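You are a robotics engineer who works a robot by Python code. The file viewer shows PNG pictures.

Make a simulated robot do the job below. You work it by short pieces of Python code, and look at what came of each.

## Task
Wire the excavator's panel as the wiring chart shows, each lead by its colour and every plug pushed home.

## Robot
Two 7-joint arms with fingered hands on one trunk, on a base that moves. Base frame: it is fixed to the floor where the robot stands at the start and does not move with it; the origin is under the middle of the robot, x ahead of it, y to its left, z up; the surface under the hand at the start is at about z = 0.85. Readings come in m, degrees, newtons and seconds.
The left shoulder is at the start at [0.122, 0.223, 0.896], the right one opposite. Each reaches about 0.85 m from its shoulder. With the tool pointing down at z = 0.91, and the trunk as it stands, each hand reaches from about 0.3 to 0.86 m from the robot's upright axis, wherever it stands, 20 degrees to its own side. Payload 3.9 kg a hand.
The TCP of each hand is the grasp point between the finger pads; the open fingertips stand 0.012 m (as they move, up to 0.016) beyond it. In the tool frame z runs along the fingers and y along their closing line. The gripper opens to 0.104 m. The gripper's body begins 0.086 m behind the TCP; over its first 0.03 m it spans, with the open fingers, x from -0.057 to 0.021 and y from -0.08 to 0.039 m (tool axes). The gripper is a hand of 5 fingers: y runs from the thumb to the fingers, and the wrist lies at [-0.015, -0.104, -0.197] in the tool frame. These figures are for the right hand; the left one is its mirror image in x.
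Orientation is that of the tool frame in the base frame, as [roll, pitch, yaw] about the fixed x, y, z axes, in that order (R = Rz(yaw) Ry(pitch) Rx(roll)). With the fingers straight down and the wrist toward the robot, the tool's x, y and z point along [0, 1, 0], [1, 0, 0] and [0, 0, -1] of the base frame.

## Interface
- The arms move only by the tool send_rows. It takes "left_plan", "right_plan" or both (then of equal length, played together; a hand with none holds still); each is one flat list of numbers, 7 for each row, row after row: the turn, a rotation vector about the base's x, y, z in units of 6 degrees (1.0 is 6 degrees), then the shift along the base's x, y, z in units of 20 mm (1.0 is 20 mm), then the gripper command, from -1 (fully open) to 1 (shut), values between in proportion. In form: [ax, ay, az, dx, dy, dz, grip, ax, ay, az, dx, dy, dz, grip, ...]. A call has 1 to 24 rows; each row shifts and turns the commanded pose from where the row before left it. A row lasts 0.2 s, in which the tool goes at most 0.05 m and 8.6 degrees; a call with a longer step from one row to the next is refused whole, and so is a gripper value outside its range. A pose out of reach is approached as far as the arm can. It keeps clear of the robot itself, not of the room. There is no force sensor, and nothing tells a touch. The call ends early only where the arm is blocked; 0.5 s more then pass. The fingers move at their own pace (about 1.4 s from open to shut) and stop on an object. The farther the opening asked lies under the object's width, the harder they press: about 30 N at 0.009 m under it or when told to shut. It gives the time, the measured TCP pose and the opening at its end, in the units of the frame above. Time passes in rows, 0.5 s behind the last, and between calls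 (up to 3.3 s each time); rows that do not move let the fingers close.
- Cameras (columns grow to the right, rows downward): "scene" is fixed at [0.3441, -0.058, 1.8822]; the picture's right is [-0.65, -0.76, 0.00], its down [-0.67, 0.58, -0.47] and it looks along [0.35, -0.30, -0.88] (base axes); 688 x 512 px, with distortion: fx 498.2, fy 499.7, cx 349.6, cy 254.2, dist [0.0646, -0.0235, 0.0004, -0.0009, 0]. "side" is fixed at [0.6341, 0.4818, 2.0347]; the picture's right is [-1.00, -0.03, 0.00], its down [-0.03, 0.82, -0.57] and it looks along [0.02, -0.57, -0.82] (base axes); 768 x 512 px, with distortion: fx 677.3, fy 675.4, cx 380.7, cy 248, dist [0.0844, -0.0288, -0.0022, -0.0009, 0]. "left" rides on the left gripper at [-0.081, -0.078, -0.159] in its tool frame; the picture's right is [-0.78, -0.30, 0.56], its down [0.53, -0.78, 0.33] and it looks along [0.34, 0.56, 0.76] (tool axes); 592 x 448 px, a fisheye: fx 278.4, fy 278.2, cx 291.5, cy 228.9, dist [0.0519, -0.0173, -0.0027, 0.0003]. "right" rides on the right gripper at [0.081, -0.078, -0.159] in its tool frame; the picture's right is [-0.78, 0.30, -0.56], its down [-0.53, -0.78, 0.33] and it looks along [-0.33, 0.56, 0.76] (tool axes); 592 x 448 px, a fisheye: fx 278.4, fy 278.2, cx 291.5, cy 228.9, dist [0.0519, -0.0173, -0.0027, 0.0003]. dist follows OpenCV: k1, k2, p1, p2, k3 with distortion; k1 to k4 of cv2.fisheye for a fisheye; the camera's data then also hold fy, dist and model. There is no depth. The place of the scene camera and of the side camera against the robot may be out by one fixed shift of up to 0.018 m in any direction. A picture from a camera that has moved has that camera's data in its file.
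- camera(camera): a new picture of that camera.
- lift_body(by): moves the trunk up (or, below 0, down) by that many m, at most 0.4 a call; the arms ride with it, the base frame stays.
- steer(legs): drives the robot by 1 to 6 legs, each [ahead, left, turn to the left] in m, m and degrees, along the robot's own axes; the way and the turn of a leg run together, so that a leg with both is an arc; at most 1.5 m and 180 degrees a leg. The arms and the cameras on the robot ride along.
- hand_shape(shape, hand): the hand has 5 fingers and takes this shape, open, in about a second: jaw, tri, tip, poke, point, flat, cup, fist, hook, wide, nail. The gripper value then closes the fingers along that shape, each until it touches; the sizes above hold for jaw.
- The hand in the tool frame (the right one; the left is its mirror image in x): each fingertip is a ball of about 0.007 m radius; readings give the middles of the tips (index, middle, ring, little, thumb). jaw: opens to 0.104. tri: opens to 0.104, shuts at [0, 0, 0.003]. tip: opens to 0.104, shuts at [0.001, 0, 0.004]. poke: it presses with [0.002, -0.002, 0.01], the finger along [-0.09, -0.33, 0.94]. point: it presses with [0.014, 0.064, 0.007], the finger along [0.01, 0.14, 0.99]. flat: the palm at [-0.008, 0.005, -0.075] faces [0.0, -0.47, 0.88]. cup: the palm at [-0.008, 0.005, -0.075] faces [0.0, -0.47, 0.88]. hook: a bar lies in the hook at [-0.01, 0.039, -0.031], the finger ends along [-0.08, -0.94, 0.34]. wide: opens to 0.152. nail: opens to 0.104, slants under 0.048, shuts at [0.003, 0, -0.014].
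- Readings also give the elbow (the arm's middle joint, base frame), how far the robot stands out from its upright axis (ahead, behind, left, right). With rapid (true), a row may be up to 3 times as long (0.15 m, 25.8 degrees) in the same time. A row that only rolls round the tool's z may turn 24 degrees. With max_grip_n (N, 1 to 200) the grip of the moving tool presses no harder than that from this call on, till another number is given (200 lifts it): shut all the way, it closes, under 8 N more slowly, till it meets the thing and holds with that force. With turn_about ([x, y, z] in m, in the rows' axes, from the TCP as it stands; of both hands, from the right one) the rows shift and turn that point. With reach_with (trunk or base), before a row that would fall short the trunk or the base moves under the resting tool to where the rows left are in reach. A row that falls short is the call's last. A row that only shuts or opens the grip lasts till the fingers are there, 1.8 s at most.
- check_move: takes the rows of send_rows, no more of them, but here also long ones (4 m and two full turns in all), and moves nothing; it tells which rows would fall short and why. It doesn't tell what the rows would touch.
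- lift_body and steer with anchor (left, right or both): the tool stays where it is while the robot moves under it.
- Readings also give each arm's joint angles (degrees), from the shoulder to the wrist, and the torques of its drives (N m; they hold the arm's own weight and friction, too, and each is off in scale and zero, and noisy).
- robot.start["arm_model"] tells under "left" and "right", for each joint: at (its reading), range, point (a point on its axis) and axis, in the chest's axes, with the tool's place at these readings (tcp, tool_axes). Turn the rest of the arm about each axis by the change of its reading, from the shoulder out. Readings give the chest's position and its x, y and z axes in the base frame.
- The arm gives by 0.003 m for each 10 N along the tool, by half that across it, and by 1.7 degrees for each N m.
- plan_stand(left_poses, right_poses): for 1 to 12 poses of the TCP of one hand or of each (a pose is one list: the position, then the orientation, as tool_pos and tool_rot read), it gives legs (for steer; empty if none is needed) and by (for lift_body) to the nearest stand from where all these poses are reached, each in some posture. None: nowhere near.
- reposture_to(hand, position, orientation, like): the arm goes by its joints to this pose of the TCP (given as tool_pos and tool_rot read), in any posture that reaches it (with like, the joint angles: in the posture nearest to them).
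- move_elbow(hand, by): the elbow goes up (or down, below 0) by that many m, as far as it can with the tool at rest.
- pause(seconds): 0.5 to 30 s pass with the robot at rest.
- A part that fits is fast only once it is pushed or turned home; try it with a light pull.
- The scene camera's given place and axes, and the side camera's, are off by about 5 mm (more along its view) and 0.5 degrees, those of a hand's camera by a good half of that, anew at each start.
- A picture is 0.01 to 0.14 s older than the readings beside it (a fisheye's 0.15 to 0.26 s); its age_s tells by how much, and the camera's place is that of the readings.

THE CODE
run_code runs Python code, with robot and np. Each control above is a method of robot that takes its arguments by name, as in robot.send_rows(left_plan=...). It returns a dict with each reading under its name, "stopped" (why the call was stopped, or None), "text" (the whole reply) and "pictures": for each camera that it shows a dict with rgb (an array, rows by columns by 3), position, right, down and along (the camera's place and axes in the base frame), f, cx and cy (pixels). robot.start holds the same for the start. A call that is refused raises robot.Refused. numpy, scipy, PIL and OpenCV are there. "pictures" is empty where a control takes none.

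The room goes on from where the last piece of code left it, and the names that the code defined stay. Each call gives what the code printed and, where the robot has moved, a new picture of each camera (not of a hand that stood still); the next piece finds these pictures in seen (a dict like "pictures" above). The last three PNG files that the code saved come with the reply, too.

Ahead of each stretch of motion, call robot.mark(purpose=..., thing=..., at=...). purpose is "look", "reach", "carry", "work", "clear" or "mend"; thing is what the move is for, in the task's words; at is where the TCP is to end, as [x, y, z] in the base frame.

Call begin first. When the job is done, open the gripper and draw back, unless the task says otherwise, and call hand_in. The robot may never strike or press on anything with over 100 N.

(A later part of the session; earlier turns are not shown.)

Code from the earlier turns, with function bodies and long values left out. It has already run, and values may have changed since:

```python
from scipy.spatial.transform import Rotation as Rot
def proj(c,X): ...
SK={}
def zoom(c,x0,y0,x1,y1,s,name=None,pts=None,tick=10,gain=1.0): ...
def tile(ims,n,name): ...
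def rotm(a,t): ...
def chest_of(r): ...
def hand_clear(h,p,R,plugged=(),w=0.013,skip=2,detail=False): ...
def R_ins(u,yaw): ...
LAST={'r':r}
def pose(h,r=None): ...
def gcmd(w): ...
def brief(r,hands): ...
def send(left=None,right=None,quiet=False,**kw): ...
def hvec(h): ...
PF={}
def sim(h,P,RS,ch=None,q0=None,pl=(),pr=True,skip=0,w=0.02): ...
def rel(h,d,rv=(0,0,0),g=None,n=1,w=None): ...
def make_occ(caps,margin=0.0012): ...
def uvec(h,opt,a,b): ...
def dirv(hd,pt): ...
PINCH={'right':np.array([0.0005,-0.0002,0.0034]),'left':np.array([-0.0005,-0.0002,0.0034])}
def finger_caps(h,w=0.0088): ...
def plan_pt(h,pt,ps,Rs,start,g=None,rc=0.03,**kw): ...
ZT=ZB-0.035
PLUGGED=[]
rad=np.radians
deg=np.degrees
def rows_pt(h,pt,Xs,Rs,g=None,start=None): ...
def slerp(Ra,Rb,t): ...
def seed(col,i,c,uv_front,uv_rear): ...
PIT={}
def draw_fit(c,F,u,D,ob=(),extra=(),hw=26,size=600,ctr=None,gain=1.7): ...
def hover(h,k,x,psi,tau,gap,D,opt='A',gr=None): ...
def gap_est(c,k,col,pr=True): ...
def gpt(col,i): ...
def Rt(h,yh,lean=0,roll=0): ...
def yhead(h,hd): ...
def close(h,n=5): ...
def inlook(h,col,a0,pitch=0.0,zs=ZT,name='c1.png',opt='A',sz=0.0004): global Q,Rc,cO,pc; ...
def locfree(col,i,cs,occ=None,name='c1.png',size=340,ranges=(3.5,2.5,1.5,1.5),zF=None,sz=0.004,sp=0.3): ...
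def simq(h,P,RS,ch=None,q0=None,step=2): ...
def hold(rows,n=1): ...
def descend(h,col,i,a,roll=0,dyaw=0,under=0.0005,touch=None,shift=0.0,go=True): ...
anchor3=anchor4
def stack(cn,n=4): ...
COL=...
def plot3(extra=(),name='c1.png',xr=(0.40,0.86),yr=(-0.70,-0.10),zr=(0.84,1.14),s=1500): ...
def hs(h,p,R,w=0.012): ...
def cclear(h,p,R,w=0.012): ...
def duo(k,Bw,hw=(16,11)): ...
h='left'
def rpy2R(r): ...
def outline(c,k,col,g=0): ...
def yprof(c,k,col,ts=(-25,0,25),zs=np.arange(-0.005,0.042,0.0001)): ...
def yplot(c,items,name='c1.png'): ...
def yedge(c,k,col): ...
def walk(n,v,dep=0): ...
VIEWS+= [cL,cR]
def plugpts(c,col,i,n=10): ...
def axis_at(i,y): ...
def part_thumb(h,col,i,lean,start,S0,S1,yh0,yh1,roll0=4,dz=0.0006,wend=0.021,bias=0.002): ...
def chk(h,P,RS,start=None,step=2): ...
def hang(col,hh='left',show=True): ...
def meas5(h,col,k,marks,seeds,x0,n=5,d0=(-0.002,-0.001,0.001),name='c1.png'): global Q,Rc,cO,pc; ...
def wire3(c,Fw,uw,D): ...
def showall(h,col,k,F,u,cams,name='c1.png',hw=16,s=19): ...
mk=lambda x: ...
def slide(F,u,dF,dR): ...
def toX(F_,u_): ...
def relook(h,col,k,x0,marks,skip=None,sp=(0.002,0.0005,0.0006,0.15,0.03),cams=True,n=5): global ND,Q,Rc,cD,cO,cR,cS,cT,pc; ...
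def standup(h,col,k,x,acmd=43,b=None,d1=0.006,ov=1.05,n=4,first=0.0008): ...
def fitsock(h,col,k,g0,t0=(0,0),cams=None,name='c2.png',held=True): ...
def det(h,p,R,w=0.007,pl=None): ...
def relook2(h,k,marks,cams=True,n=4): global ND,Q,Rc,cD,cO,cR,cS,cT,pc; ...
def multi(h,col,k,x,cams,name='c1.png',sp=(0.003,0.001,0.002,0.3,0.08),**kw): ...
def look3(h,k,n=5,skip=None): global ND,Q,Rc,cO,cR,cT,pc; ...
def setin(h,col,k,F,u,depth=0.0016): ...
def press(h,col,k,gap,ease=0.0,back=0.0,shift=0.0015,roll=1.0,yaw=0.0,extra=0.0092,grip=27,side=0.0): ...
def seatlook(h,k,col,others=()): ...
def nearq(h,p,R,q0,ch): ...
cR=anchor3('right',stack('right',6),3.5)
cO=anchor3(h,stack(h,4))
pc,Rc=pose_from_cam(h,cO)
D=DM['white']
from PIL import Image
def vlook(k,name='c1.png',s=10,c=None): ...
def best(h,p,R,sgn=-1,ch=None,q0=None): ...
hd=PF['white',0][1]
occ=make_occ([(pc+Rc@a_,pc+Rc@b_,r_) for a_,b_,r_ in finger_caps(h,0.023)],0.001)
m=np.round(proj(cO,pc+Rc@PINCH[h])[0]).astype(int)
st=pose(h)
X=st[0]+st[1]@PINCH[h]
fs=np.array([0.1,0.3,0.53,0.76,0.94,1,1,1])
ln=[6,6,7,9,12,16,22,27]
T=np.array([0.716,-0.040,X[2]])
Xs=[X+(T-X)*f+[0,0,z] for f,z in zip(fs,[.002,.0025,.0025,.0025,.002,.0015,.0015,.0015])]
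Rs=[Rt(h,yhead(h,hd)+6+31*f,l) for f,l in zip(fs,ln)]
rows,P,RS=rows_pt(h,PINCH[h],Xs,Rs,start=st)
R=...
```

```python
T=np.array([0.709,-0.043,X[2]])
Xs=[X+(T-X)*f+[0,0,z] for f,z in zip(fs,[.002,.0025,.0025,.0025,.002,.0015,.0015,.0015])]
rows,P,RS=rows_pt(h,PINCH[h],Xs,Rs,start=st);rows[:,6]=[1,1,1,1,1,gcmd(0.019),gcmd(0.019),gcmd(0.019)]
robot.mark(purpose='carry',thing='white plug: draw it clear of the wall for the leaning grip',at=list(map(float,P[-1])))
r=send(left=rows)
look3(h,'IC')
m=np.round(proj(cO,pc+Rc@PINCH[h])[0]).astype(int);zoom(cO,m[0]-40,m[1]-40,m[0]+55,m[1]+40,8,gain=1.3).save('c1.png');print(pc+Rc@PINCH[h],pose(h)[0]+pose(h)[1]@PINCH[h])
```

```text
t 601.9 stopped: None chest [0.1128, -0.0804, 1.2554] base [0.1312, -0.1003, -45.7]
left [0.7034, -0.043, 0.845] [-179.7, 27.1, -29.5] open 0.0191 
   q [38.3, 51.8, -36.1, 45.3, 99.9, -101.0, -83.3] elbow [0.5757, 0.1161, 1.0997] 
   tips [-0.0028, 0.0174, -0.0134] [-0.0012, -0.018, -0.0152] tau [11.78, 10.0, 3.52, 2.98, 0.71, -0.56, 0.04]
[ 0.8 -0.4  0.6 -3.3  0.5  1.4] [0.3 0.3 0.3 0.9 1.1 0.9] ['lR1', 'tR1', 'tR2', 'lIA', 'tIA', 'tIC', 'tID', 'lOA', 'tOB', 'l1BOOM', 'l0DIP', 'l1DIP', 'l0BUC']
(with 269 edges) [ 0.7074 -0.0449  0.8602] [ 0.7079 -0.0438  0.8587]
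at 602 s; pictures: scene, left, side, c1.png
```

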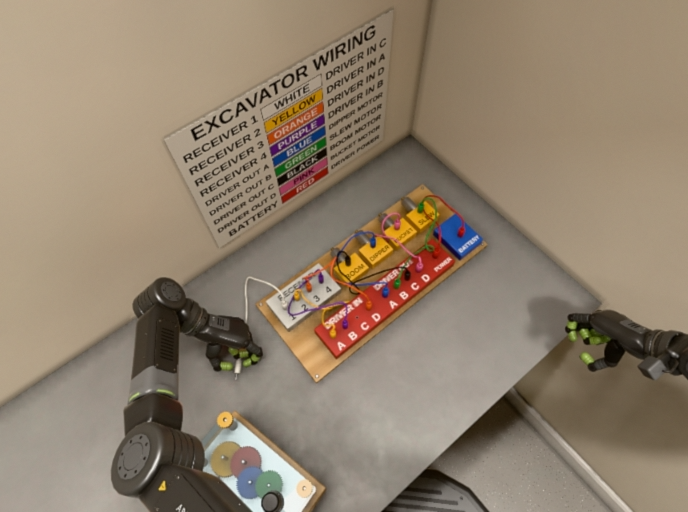

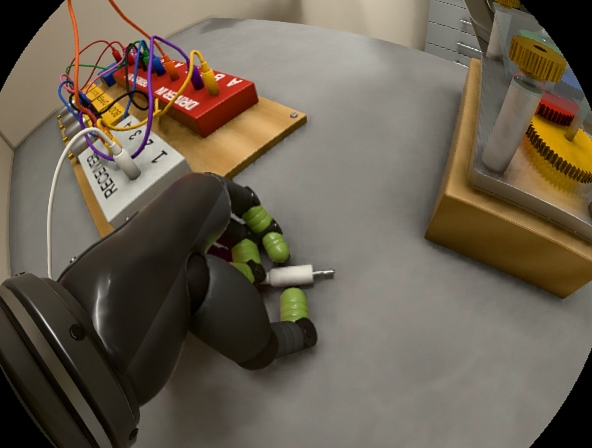

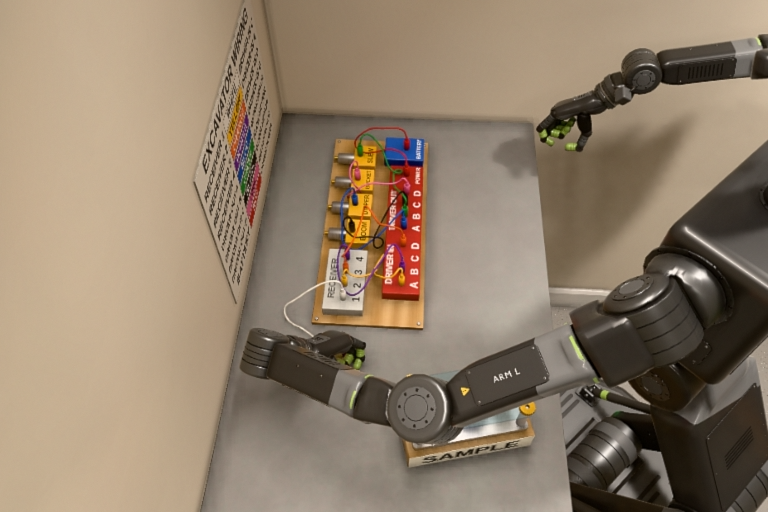

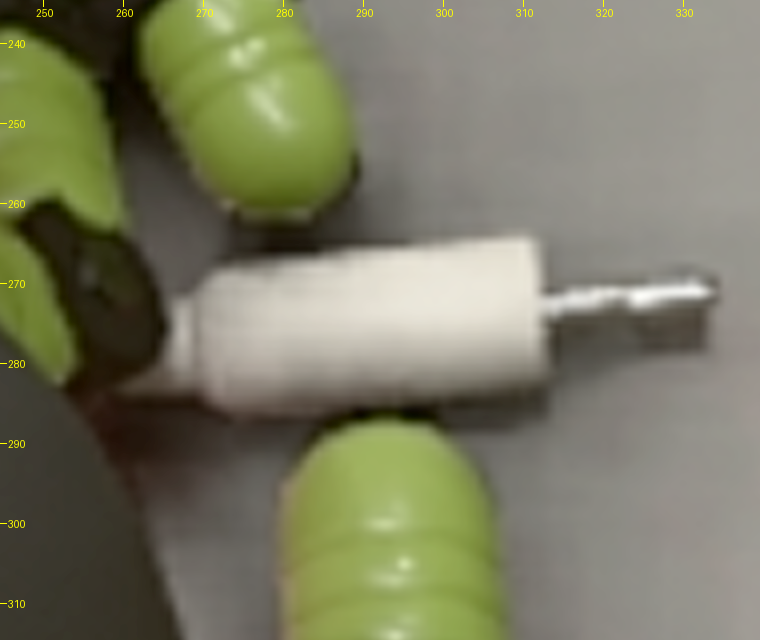

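```python
seed('white',0,cO,(312,273),(269.5,277.3));PIT['white',0]=0
cS=anchor3('scene',stack('scene',3))
occ=make_occ([(pc+Rc@a_,pc+Rc@b_,r_) for a_,b_,r_ in finger_caps(h,0.019)],0.001)
locfree('white',0,[cO],occ=occ,sz=0.0002,sp=0.02,size=560,ranges=(2.5,1.5,1.2),name='c1.png')
F_=PF['white',0][0];hd=PF['white',0][1];G=gpt('white',0);X=pc+Rc@PINCH[h];e=X-G
print('pinch - grip point: along %.1f across %.1f up %.1f'%(1000*e@hvec(hd),1000*e@hvec(hd+np.pi/2),1000*e[2]),'hand yaw',deg(np.arctan2(Rc[1,1],Rc[0,1]))%360,'want',yhead(h,hd))
m=np.round(proj(cS,G)[0]).astype(int);ims=[draw_fit(cS,F_,dirv(hd,0),D,[],hw=20,ctr=G,size=500,gain=1.2)];tile(ims,1,'c2.png')
R=Rt(h,yhead(h,hd),28);p=np.r_[G[:2],ZT+0.0075]-R@PINCH[h];print(hand_clear(h,p,R,PLUGGED,0.02,2,True),best(h,p,R))
```

```text
white 0 [ 0.6953 -0.0347  0.857 ] 136.0047527023612
white 0 [ 0.6945 -0.0344  0.857 ] [137.    0.2] moved [-0.8  0.4  0. ] [38] rms 0.76 pin over table 4.2
pinch - grip point: along -0.6 across -1.0 up 3.3 hand yaw 240.42728884119106 want 226.97116685021874
{'table': (3.4, 6), 'back': (25.2, 31)} ([68, 51, -108, 38, 140, -93, -102], 22, 96)
at 602 s; pictures: c1.png, c2.png
```

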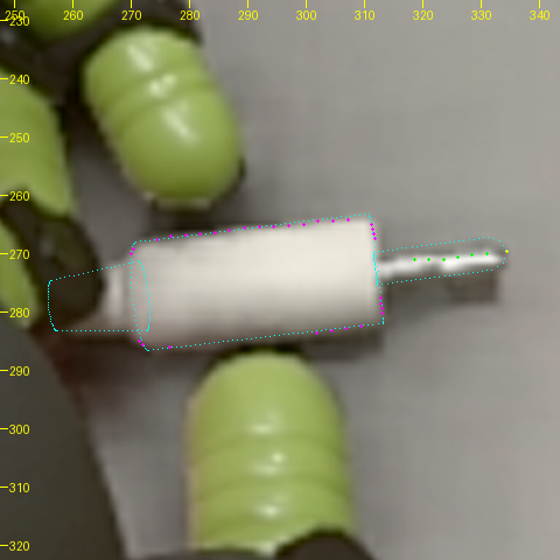

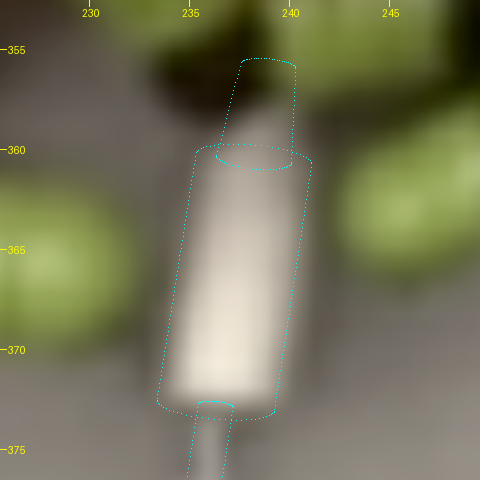

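```python
R=Rt(h,yhead(h,hd)-0.5,29);T=np.r_[G[:2],ZT+0.0077]+hvec(hd)*0.0
Xs=[X+(T-X)*[.5,.5,.1],X+(T-X)*[1,1,.6],T];Rs=list(slerp(Rc,R,[.5,1,1]))
rows,P,RS=rows_pt(h,PINCH[h],Xs,Rs,start=(pc,Rc));print(np.round(rows,2));chk(h,P,RS,(pc,Rc),1)
robot.mark(purpose='reach',thing='white plug (free end)',at=list(map(float,P[-1])))
r=send(left=rows);close(h)
XPL,im=inlook(h,'white',29)
```

```text
[[ 0.1   0.13 -1.16 -0.03  0.03 -0.    0.63]
 [ 0.1   0.13 -1.16 -0.03  0.03 -0.03  0.63]
 [ 0.    0.    0.    0.    0.   -0.03  0.63]]
every row is in reach
left fingertips at the last pose, as now bent (base frame): [[0.694, -0.057, 0.857], [0.728, -0.061, 0.882], [0.744, -0.071, 0.882], [0.754, -0.079, 0.883], [0.719, -0.033, 0.858]]
t 602.8 stopped: None chest [0.1115, -0.08, 1.2542] base [0.1312, -0.1003, -45.7]
left [0.702, -0.0426, 0.8435] [-179.8, 28.8, -43.4] open 0.0192 
   q [45.7, 46.5, -42.0, 37.2, 92.6, -108.9, -95.0] elbow [0.5879, 0.0779, 1.1015] 
   tips [-0.0028, 0.0174, -0.0134] [-0.0029, -0.0172, -0.0154] tau [12.34, 8.28, 2.33, 2.81, 0.34, -0.56, 0.01]
closed: opening 0.0112 tips [-0.0041, 0.0106, -0.0156] [-0.0036, -0.0146, -0.0157]
in hand [ -1.07  -1.63 -12.35] [29.3 -1.8] 36 rms 0.64 pinch z 8.4
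at 604 s; pictures: scene, left, side, c1.png
```

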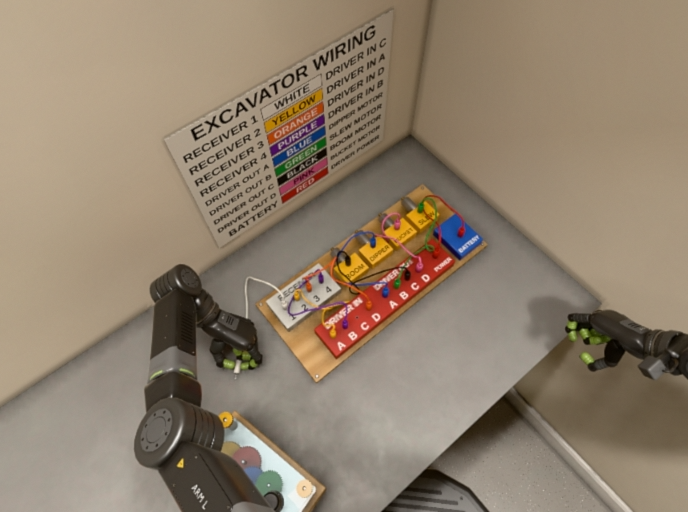

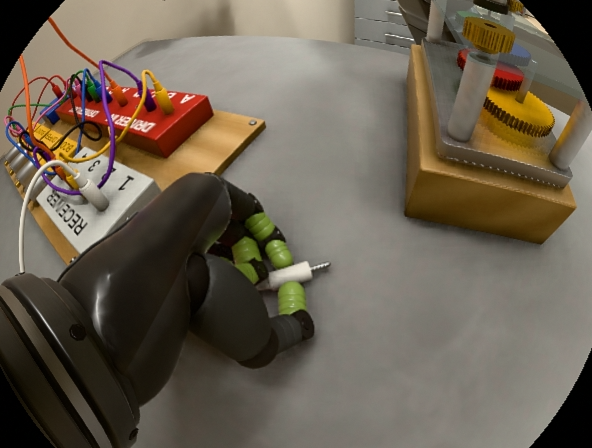

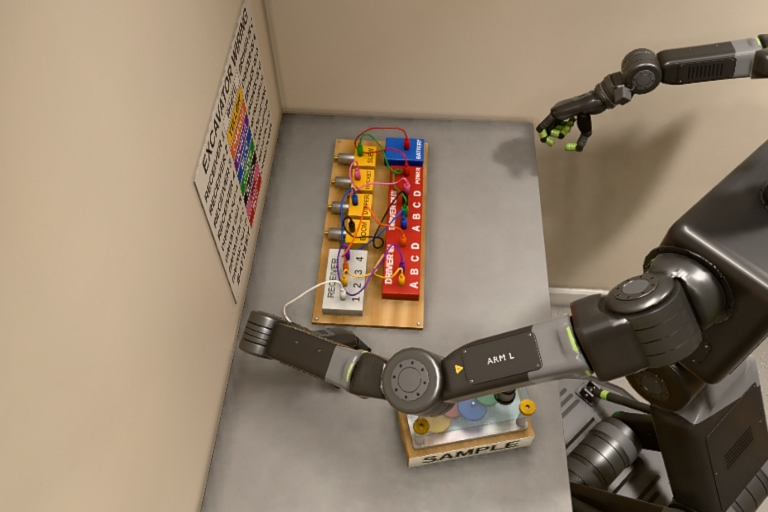

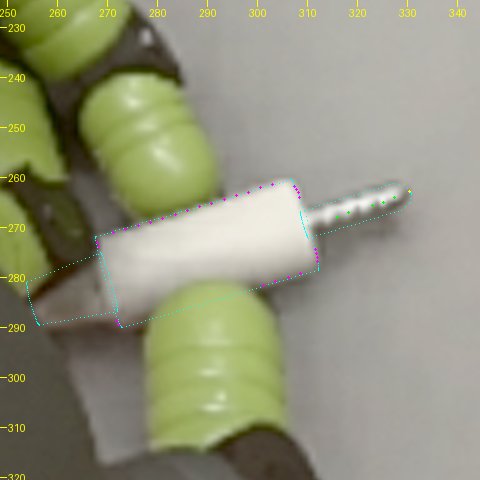

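```python
print({k:np.round(SK[k],4).tolist() for k in ('IA','IB','IC','ID','OA','OB')})
xs_=np.array([-0.0006,-0.0019,-0.0110,rad(24),rad(-2)])
for ps in (-15,-25,-32,-39,-46,-55,-65):
    p1,R1_=hover(h,'IC',xs_,ps,39-24,0.005,D)
    Rf=R_ins(uvec(h,'A',rad(41),rad(-2.5)),ps);Y=Rf[:,1]*[1,1,0];Y/=np.linalg.norm(Y);b_=np.array([Y[1],-Y[0],0])
    pf=SK['IC']+b_*0.0035+[0,0,0.0145]-Rf@np.array([-0.0028,-0.0024,-0.0136])
    print(ps,'hover',hand_clear(h,p1,R1_,PLUGGED,0.006,0,True),'home',hand_clear(h,pf,Rf,PLUGGED,0.005,0,True),'open',hand_clear(h,pf,Rf,PLUGGED,0.016,0,True).get('plugs'),{k:v for k,v in cclear(h,pf,Rf,0.005).items() if v<15},best(h,pf,Rf))
p1,R1_=hover(h,'IC',xs_,-39,15,0.005,D)
plot3([(hs(h,p1,R1_,0.006),(255,255,255))],xr=(0.42,0.86),yr=(-0.48,-0.05),zr=(0.85,1.08),s=2400)
```

```text
{'IA': [0.6185, -0.2284, 0.8861], 'IB': [0.6177, -0.2604, 0.8861], 'IC': [0.6171, -0.2923, 0.8861], 'ID': [0.6163, -0.3242, 0.8861], 'OA': [0.6153, -0.3703, 0.8861], 'OB': [0.6146, -0.4024, 0.8861]}
-15 hover {'blocks': (27.6, 0), 'plugs': (9.3, 28)} home {'blocks': (8.3, 0), 'plugs': (-6.1, 28)} open (-6.1, 28) {'blue': -2, 'purple': 10, 'orange': -7} ([88, 7, -132, 75, 66, -100, 90], 15, 161)
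-25 hover {'blocks': (27.6, 0), 'plugs': (10.8, 28)} home {'blocks': (8.3, 0), 'plugs': (-2.1, 28)} open (-2.1, 28) {'blue': -1, 'purple': 11, 'orange': -2} ([87, 11, -129, 83, 55, -100, 88], 15, 163)
-32 hover {'blocks': (27.6, 0), 'plugs': (12.4, 28)} home {'blocks': (8.3, 0), 'plugs': (1.3, 28)} open (1.3, 28) {'blue': 0, 'purple': 11, 'orange': 1} ([88, 13, -130, 88, 50, -98, 87], 17, 166)
-39 hover {'blocks': (27.6, 0), 'plugs': (12.2, 1)} home {'blocks': (8.3, 0), 'plugs': (2.8, 2)} open (4.7, 10) {'blue': 3, 'purple': 11, 'orange': 1} ([86, 17, -127, 93, 41, -99, 83], 16, 164)
-46 hover {'blocks': (27.6, 0), 'plugs': (9.4, 2)} home {'blocks': (8.3, 0), 'plugs': (-0.7, 2)} open (1.3, 10) {'blue': 7, 'purple': 11, 'orange': 1} ([86, 19, -128, 98, 36, -96, 81], 19, 166)
-55 hover {'blocks': (27.6, 0), 'plugs': (5.1, 2)} home {'blocks': (8.3, 0), 'plugs': (-5.3, 2)} open (-2.9, 2) {'blue': 12, 'purple': 11, 'orange': -2} ([84, 24, -126, 103, 25, -94, 75], 21, 162)
-65 hover {'blocks': (27.6, 0), 'plugs': (0.5, 2)} home {'blocks': (8.3, 0), 'plugs': (-10.2, 2)} open (-8.3, 2) {'blue': 13, 'purple': 10, 'orange': -7} ([78, 32, -119, 108, 12, -91, 64], 24, 124)
at 604 s; pictures: c1.png
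```

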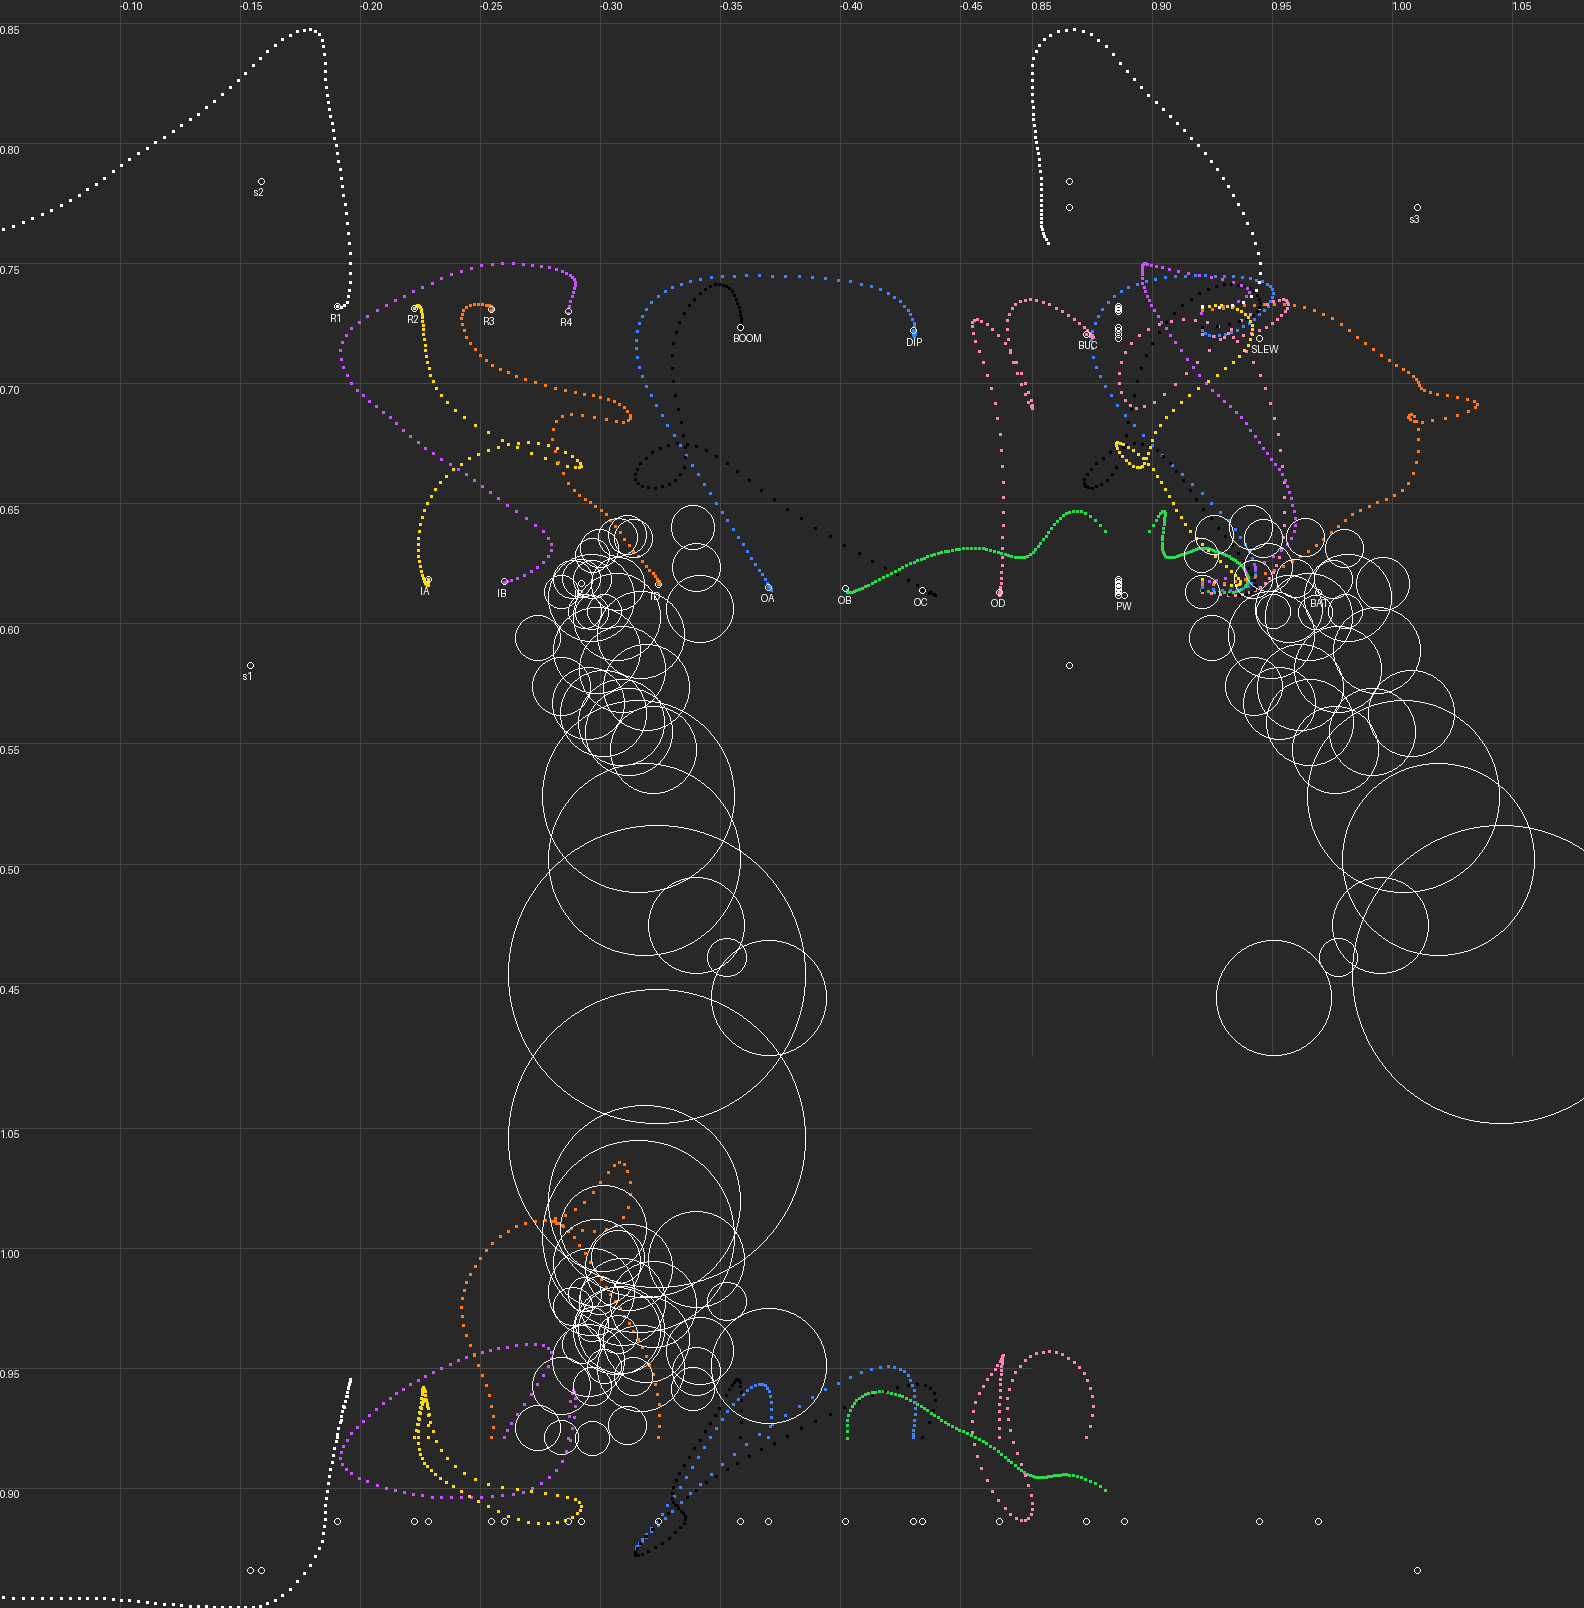

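```python
PSI=-39
p1,R1_=hover(h,'IC',xs_,PSI,15,0.005,D);XH=p1+R1_@PINCH[h];print(XH)
X=pc+Rc@PINCH[h];st1=(pc+[0,0,0.026],Rc)
print(deg(Rot.from_matrix(R1_@Rc.T).magnitude()))
way=[[0.685,-0.075,0.98],[0.63,-0.18,1.10],[0.565,-0.275,1.05],XH+[-0.045,0.002,0.016]]
rows,P,RS=plan_pt(h,PINCH[h],way,list(slerp(Rc,R1_,[0.22,0.62,0.92,1])),st1,rc=0.05,e0=0.8,v=0.04)
print(len(rows));print(np.round([p+R@PINCH[h] for p,R in zip(P,RS)],3).tolist())
sim(h,P,RS,pl=PLUGGED,w=0.008);simq(h,P,RS)
print([min((v,k) for k,v in cclear(h,p,R,0.008).items() if k!='white') for p,R in zip(P,RS)])
chk(h,P,RS,(pc,Rc),2)
```

```text
[ 0.62   -0.2892  0.9206]
118.24365752932916
19
[[0.702, -0.05, 0.902], [0.696, -0.059, 0.929], [0.69, -0.068, 0.955], [0.683, -0.08, 0.98], [0.675, -0.094, 1.0], [0.667, -0.109, 1.019], [0.659, -0.125, 1.037], [0.651, -0.14, 1.055], [0.642, -0.157, 1.072], [0.631, -0.176, 1.084], [0.618, -0.196, 1.087], [0.606, -0.216, 1.081], [0.593, -0.234, 1.072], [0.582, -0.251, 1.06], [0.573, -0.266, 1.044], [0.569, -0.279, 1.008], [0.572, -0.284, 0.968], [0.574, -0.286, 0.945], [0.575, -0.287, 0.937]]
left 19 rows; joint margin [12 18 23 28 32 35 33 28 23 18 12  7  2 -3 -8 -7 -4 -3 -3] 
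 arm [ 74  93 111 128 142 154 151 143 133 121 121 130 135 138 141 139 135 131 125] 
 hand [ 38  61  82  94  97 108 123 137 147 154 155 148 141 131 118  87  49  28  22] 
 q end [  73.   22. -105.  101.   26. -118.   69.]
0 [  46   57  -49   55  104 -103  -83] m 12 dq 18
2 [ 39  67 -40  80 104 -92 -62] m 23 dq 11
4 [ 38  73 -36  97  97 -83 -42] m 32 dq 10
6 [ 42  73 -35 111  84 -81 -20] m 33 dq 11
8 [ 51  67 -39 121  69 -90   1] m 23 dq 10
10 [  62   57  -52  126   53 -103   19] m 12 dq 9
12 [  73   46  -73  126   40 -113   39] m 2 dq 10
14 [  77   32  -88  118   32 -123   54] m -8 dq 7
16 [  75   25 -102  107   28 -119   66] m -4 dq 7
18 [  73   22 -105  101   26 -118   69] m -3 dq 1
[(83, 'purple'), (83, 'purple'), (87, 'purple'), (94, 'purple'), (98, 'purple'), (101, 'orange'), (98, 'orange'), (97, 'orange'), (97, 'orange'), (98, 'orange'), (95, 'orange'), (86, 'orange'), (79, 'orange'), (75, 'orange'), (70, 'orange'), (55, 'orange'), (31, 'orange'), (22, 'orange'), (20, 'orange')]
every row is in reach
left fingertips at the last pose, as now bent (base frame): [[0.584, -0.295, 0.934], [0.561, -0.3, 0.965], [0.56, -0.294, 0.982], [0.561, -0.291, 0.995], [0.565, -0.28, 0.934]]
at 604 s; pictures: scene, side
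```

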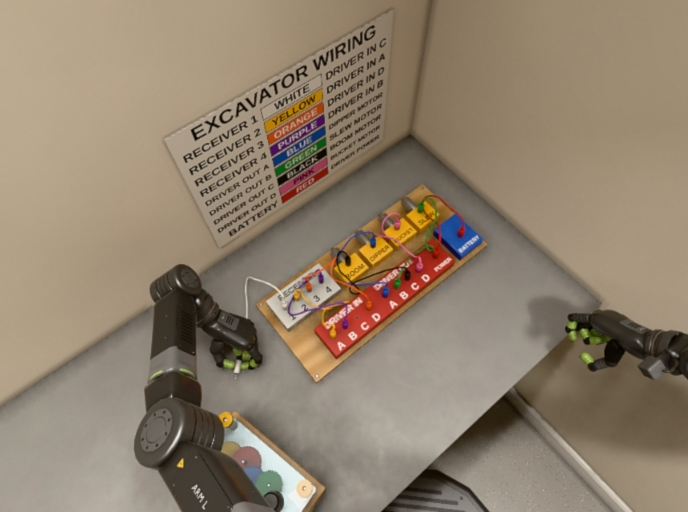

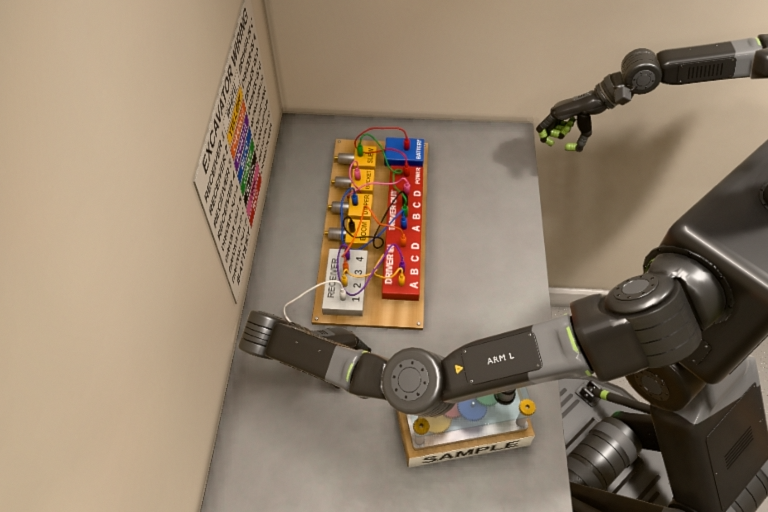

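```python
print([ (j['range']) for j in robot.start['arm_model']['left']['joints']] if 'joints' in robot.start['arm_model']['left'] else robot.start['arm_model']['left'].keys())
ch0=chest_of(LAST['r'])
def chs(dx,dy,dz,dyaw=0):
    Rz=rotm(np.array([0,0,1.]),rad(dyaw));b=np.array([0.1312,-0.1003,0]);return (b+Rz@(ch0[0]-b)+[dx,dy,dz],Rz@ch0[1])
Rf=R_ins(uvec(h,'A',rad(41),rad(-2.5)),PSI);pf=SK['IC']+[-0.002,-0.003,0.0145]-Rf@PINCH[h]
poses=[(P[14],RS[14]),(P[-1],RS[-1]),(p1,R1_),(pf,Rf)]
for cfg in ((0,0,0,0),(0,0,-0.1,0),(0,0,0.08,0),(-0.08,0,0,0),(-0.14,0,0,0),(-0.08,-0.08,0,0),(0,-0.1,0,0),(0,0,0,20),(0,0,0,35),(-0.06,-0.06,0,20)):
    c_=chs(*cfg);print(cfg,[best(h,p,R,ch=c_)[1] for p,R in poses],best(h,*poses[-1],ch=c_))
```

```text
dict_keys(['at', 'range', 'point', 'axis', 'slides', 'tcp', 'tool_axes'])
(0, 0, 0, 0) [18, 15, 16, 16] ([86, 17, -127, 93, 41, -99, 83], 16, 164)
(0, 0, -0.1, 0) [20, 14, 15, 16] ([103, 17, -130, 103, 54, -99, 82], 16, 109)
(0, 0, 0.08, 0) [16, 15, 19, 20] ([74, 14, -127, 81, 35, -94, 84], 20, 170)
(-0.08, 0, 0, 0) [21, 21, 22, 24] ([82, 25, -120, 84, 33, -91, 71], 24, 154)
(-0.14, 0, 0, 0) [27, 28, 30, 31] ([77, 28, -111, 75, 26, -84, 60], 31, 116)
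(-0.08, -0.08, 0, 0) [19, 20, 19, 20] ([82, 38, -121, 100, 26, -95, 74], 20, 163)
(0, -0.1, 0, 0) [7, 13, 12, 12] ([89, 28, -135, 112, 36, -102, 93], 12, 164)
(0, 0, 0, 20) [25, 16, 21, 21] ([78, -2, -117, 75, 31, -93, 65], 21, 125)
(0, 0, 0, 35) [17, 11, 10, 9] ([59, -14, -93, 60, 1, -88, 40], 9, 24)
(-0.06, -0.06, 0, 20) [26, 21, 26, 27] ([80, 10, -118, 81, 27, -88, 64], 27, 126)
at 604 s; pictures: none, as the robot has not moved
```

```python
robot.mark(purpose='carry',thing='white plug to DRIVER IN C',at=list(map(float,P[-1])))
r=send(left=rel(h,[0,0,0.026],n=3,w=[6,8,12]),quiet=True);print(r['left_opening'])
if r['left_opening']>0.004:
    r=send(left=rows,max_grip_n=8)
    look3(h,'IC')
    x2,F2,u2=multi(h,'white','IC',xs_,[cR])
    zoom(cR,40,0,200,125,6,gain=1.1).save('c2.png')
```

```text
0.0068
t 610.0 stopped: None chest [0.1122, -0.0825, 1.2531] base [0.1312, -0.1003, -45.7]
left [0.5863, -0.2779, 0.9271] [176.6, -50.6, 53.8] open 0.0052 
   q [87.4, 16.7, -123.2, 101.9, 43.7, -108.3, 84.2] elbow [0.5786, -0.1268, 1.2248] 
   tips [-0.0033, 0.0087, -0.0126] [-0.0037, -0.0131, -0.0152] tau [16.24, 1.07, 4.48, 1.22, -0.57, -0.8, 0.16]
[-1.7 -2.6  0.2  0.1  1.4  2.9] [0.3 0.4 0.2 0.9 1.2 1.7] ['lR3', 'lR4', 'lIA', 'lIB', 'lIC', 'tIC', 'lID', 'lOA', 'lOB', 'lOC']
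(with 247 edges) pinch [ -1.01  -2.54 -10.85] a,b [26.1 -0.5] tip [-27.95  -2.79   2.35] [33, 32] rms 0.89
tip-socket mm [-44.94  -0.54  18.44] axis [-0.124 -0.196 -0.973]
at 610 s; pictures: scene, left, side, c1.png, c2.png
```

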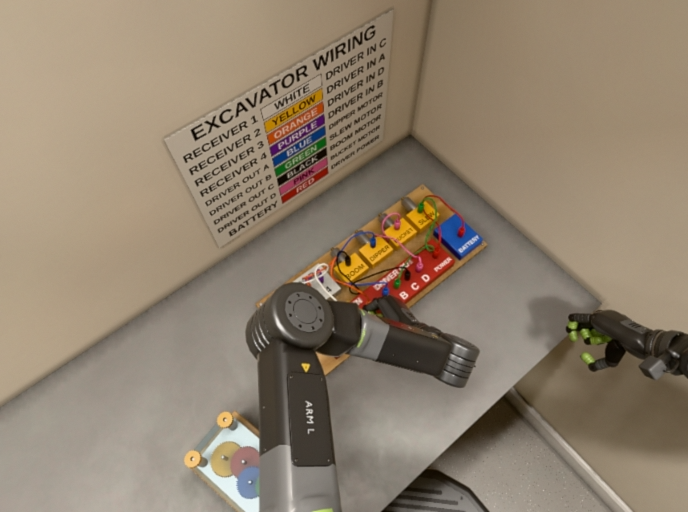

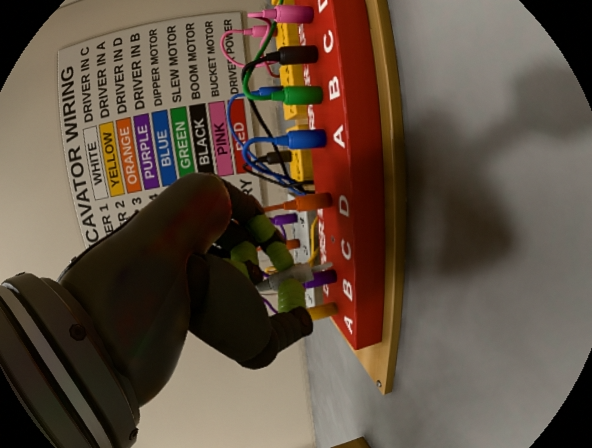

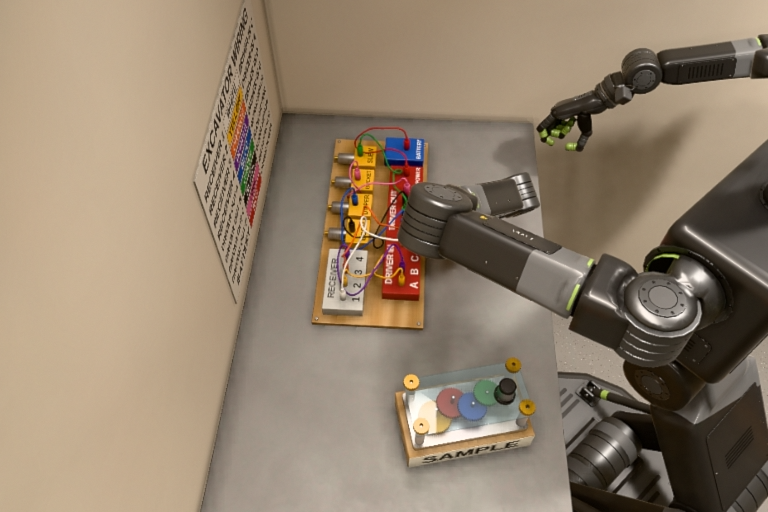

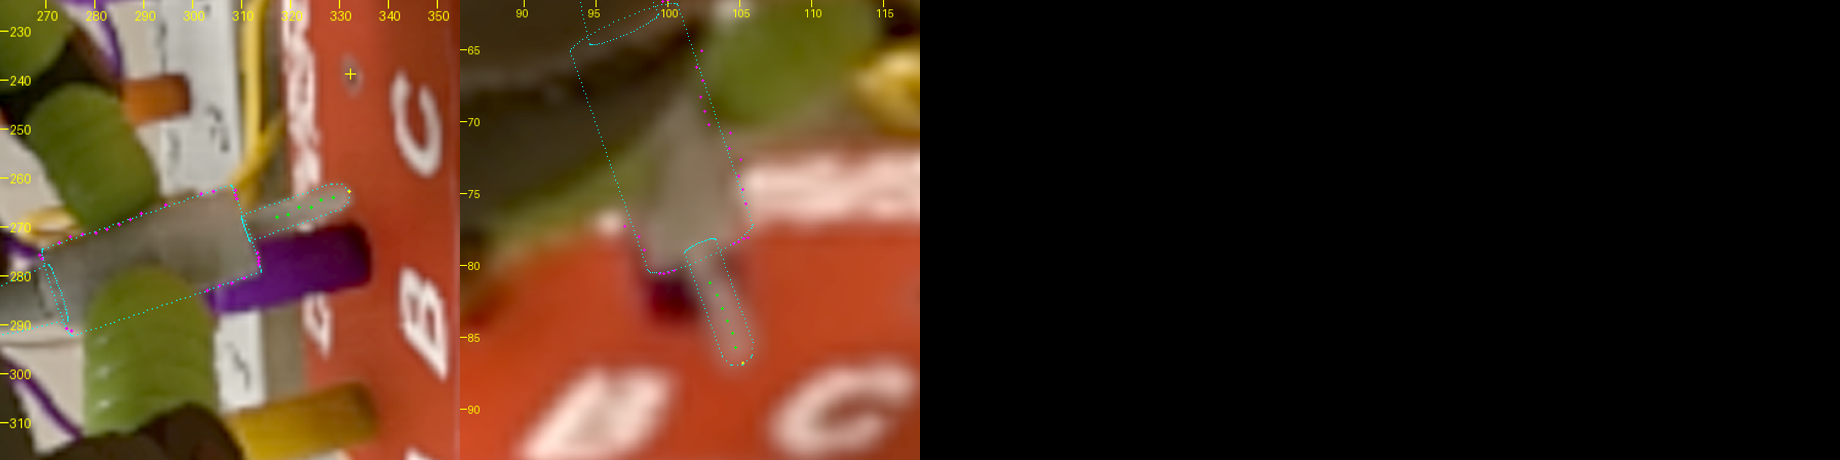

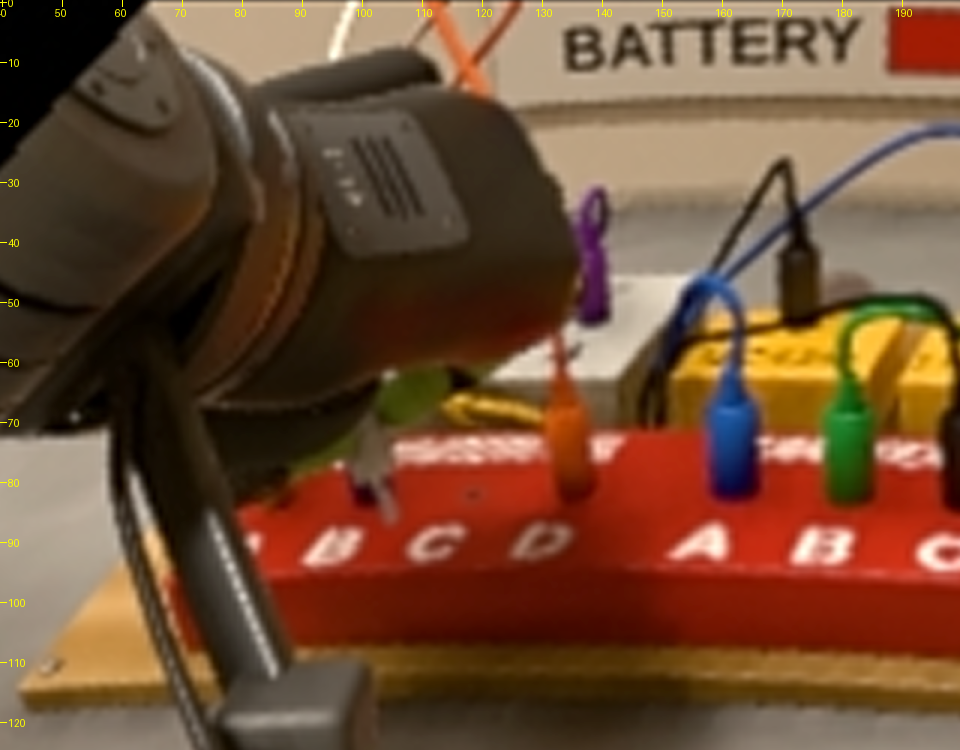

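```python
VIEWS.append(cO);print(cO['position'],cR['position'])
cB=anchor3(h,stack(h,10),skip=('IC',))
zoom(cB,262,0,345,225,5,gain=1.3).rotate(-90,expand=True).resize((1800,664),Image.LANCZOS).save('c1.png')
for k in ('IA','IB','ID','OA','OB','OC','OD'):
    try: print(k,end=' ');gap_est(cB,k,COL[k])
    except Exception as e: print(e)
```

```text
[ 0.4211 -0.3631  0.9606] [ 0.214  -0.5127  1.1202]
IA edges at [(np.float64(1.1), 28), (np.float64(-1.4), 9), (np.float64(11.6), 9)]
IB edges at [(np.float64(0.5), 77), (np.float64(-4.7), 23), (np.float64(8.9), 12)]
ID edges at [(np.float64(0.5), 49), (np.float64(-4.7), 39), (np.float64(3.2), 22)]
OA edges at [(np.float64(1.3), 65), (np.float64(-5.6), 22), (np.float64(8.8), 16)]
OB edges at [(np.float64(-4.7), 92), (np.float64(0.5), 65), (np.float64(7.2), 16)]
OC edges at [(np.float64(-4.5), 90), (np.float64(0.5), 75), (np.float64(9.4), 23)]
OD edges at [(np.float64(-4.3), 93), (np.float64(0.0), 78), (np.float64(1.2), 32)]
at 610 s; pictures: c1.png
```

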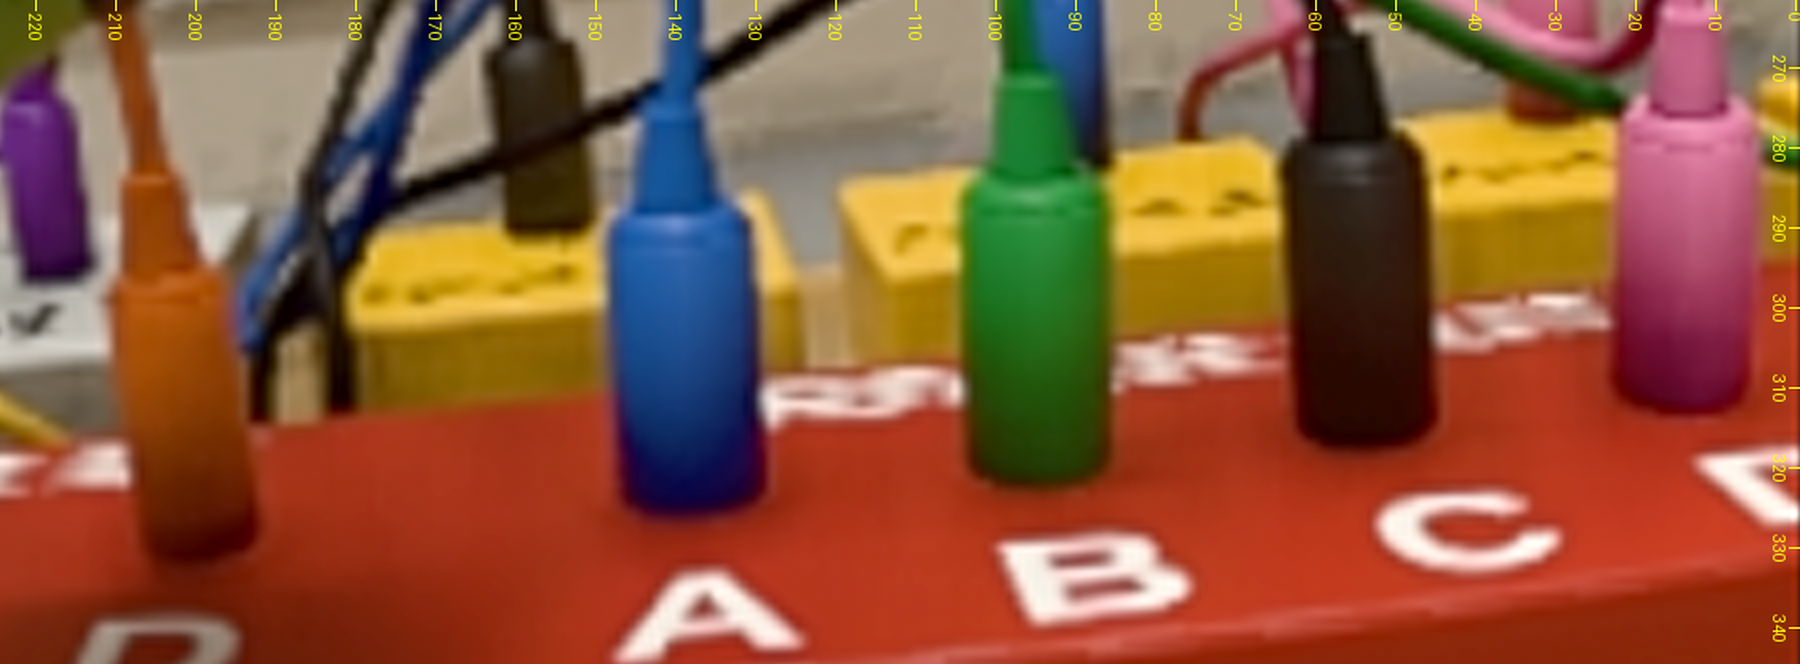

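```python
x=x2.copy()
p1,R1_=hover(h,'IC',x,PSI,39-deg(x[3]),0.0055,D);XH=p1+R1_@PINCH[h];X=pc+Rc@PINCH[h];print(X,XH,deg(Rot.from_matrix(R1_@Rc.T).as_rotvec()))
Xs=[X+(XH-X)*[f,f,g] for f,g in ((.18,.25),(.48,.6),(.75,.85),(.93,.96),(1,1))]
rows,P,RS=rows_pt(h,PINCH[h],Xs,list(slerp(Rc,R1_,[.3,.7,1,1,1])),start=(pc,Rc))
for p,R in zip(P,RS): print(hand_clear(h,p,R,PLUGGED,0.006,0,True),{k:v for k,v in cclear(h,p,R,0.006).items() if v<15})
chk(h,P,RS,(pc,Rc),1)
```

```text
[ 0.5744 -0.2902  0.9347] [ 0.6199 -0.2903  0.9218] [ 1.2705  0.9519 -0.2036]
{'plugs': (13.2, 2)} {'orange': 12}
{'plugs': (3.9, 2)} {'orange': 2}
{'plugs': (4.2, 2)} {'blue': 9, 'orange': -3}
{'blocks': (29.0, 0), 'plugs': (9.6, 2)} {'blue': 6, 'purple': 12, 'orange': -5}
{'blocks': (28.5, 0), 'plugs': (12.1, 2)} {'blue': 6, 'purple': 10, 'orange': -3}
every row is in reach
left fingertips at the last pose, as now bent (base frame): [[0.63, -0.293, 0.921], [0.604, -0.305, 0.956], [0.605, -0.299, 0.973], [0.606, -0.297, 0.985], [0.611, -0.28, 0.922]]
at 610 s; pictures: scene, side
```

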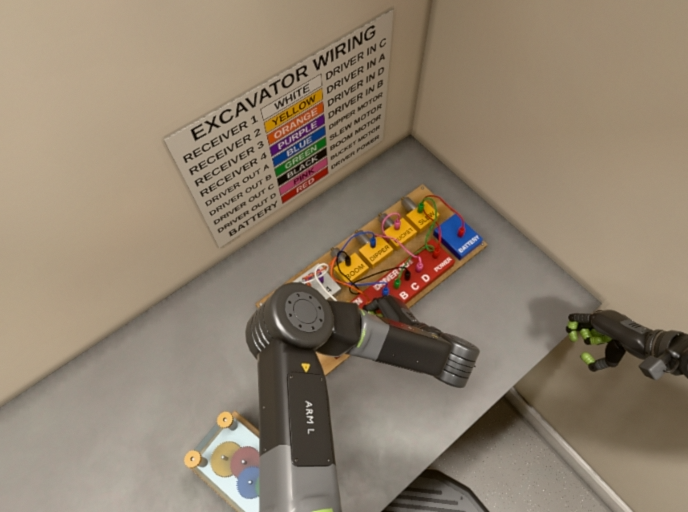

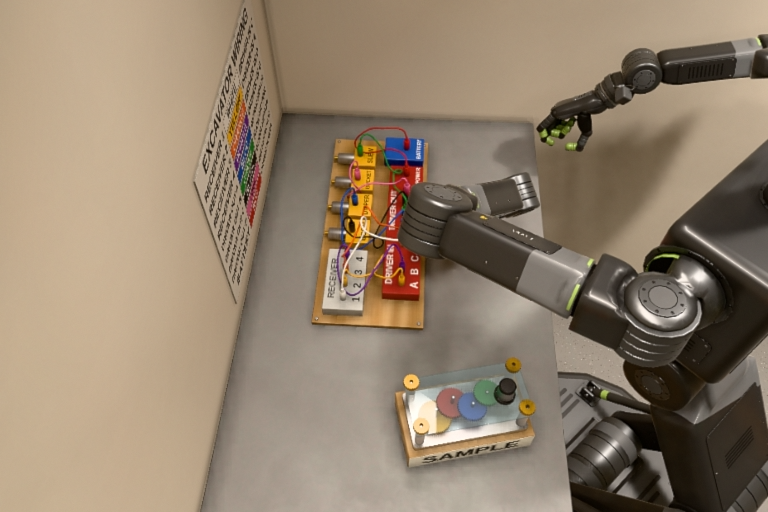

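```python
Xs=[X+(XH-X)*[f,f,g]+[0,b_,0] for f,g,b_ in ((.18,.1,.001),(.48,.3,.002),(.75,.55,.002),(.93,.87,.0007),(1,1,0))]
rows,P,RS=rows_pt(h,PINCH[h],Xs,list(slerp(Rc,R1_,[.3,.7,1,1,1])),start=(pc,Rc))
print([hand_clear(h,p,R,PLUGGED,0.006,0,True).get('plugs') for p,R in zip(P,RS)])
robot.mark(purpose='carry',thing='white plug to DRIVER IN C',at=list(map(float,P[-1])))
r=send(left=hold(rows),max_grip_n=8)
look3(h,'IC')
x2,F2,u2=multi(h,'white','IC',x,[cR])
cX=cR
tile(duo('IC',pc+Rc@(F2+u2*(D['Lp']-D['rp']))),2,'c2.png')
zoom(cR,70,10,190,110,8,gain=1.2).save('c3.png')
```

```text
[(14.9, 2), (8.1, 2), (7.6, 2), (10.2, 2), (12.1, 2)]
t 611.6 stopped: None chest [0.112, -0.0823, 1.2531] base [0.1312, -0.1003, -45.7]
left [0.6308, -0.2769, 0.9146] [179.0, -50.8, 51.9] open 0.0055 
   q [87.4, 20.1, -124.7, 97.0, 41.3, -101.4, 78.7] elbow [0.5852, -0.1118, 1.2264] 
   tips [-0.0044, 0.009, -0.0127] [-0.0037, -0.0131, -0.0152] tau [15.4, 0.5, 4.62, 0.06, -0.55, -0.68, 0.18]
(with 117 edges) [-1.1 -2.6 -0.9 -0.   3.   0.5] [0.1 0.3 0.2 0.8 1.3 1.2] ['lIA', 'lIB', 'lIC', 'tIC', 'lID', 'lOA', 'lOB']
(with 255 edges) pinch [ -1.52  -3.09 -10.74] a,b [36.9  3.4] tip [-25.45  -1.33   7.25] [31, 27] rms 1.08
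tip-socket mm [4.06 5.98 5.58] axis [ 0.028 -0.072 -0.997]
[328.7 265.5] [341.  256.2]
[115.4  77.1] [118.5  82. ]
at 612 s; pictures: scene, left, side, c1.png, c2.png, c3.png
```

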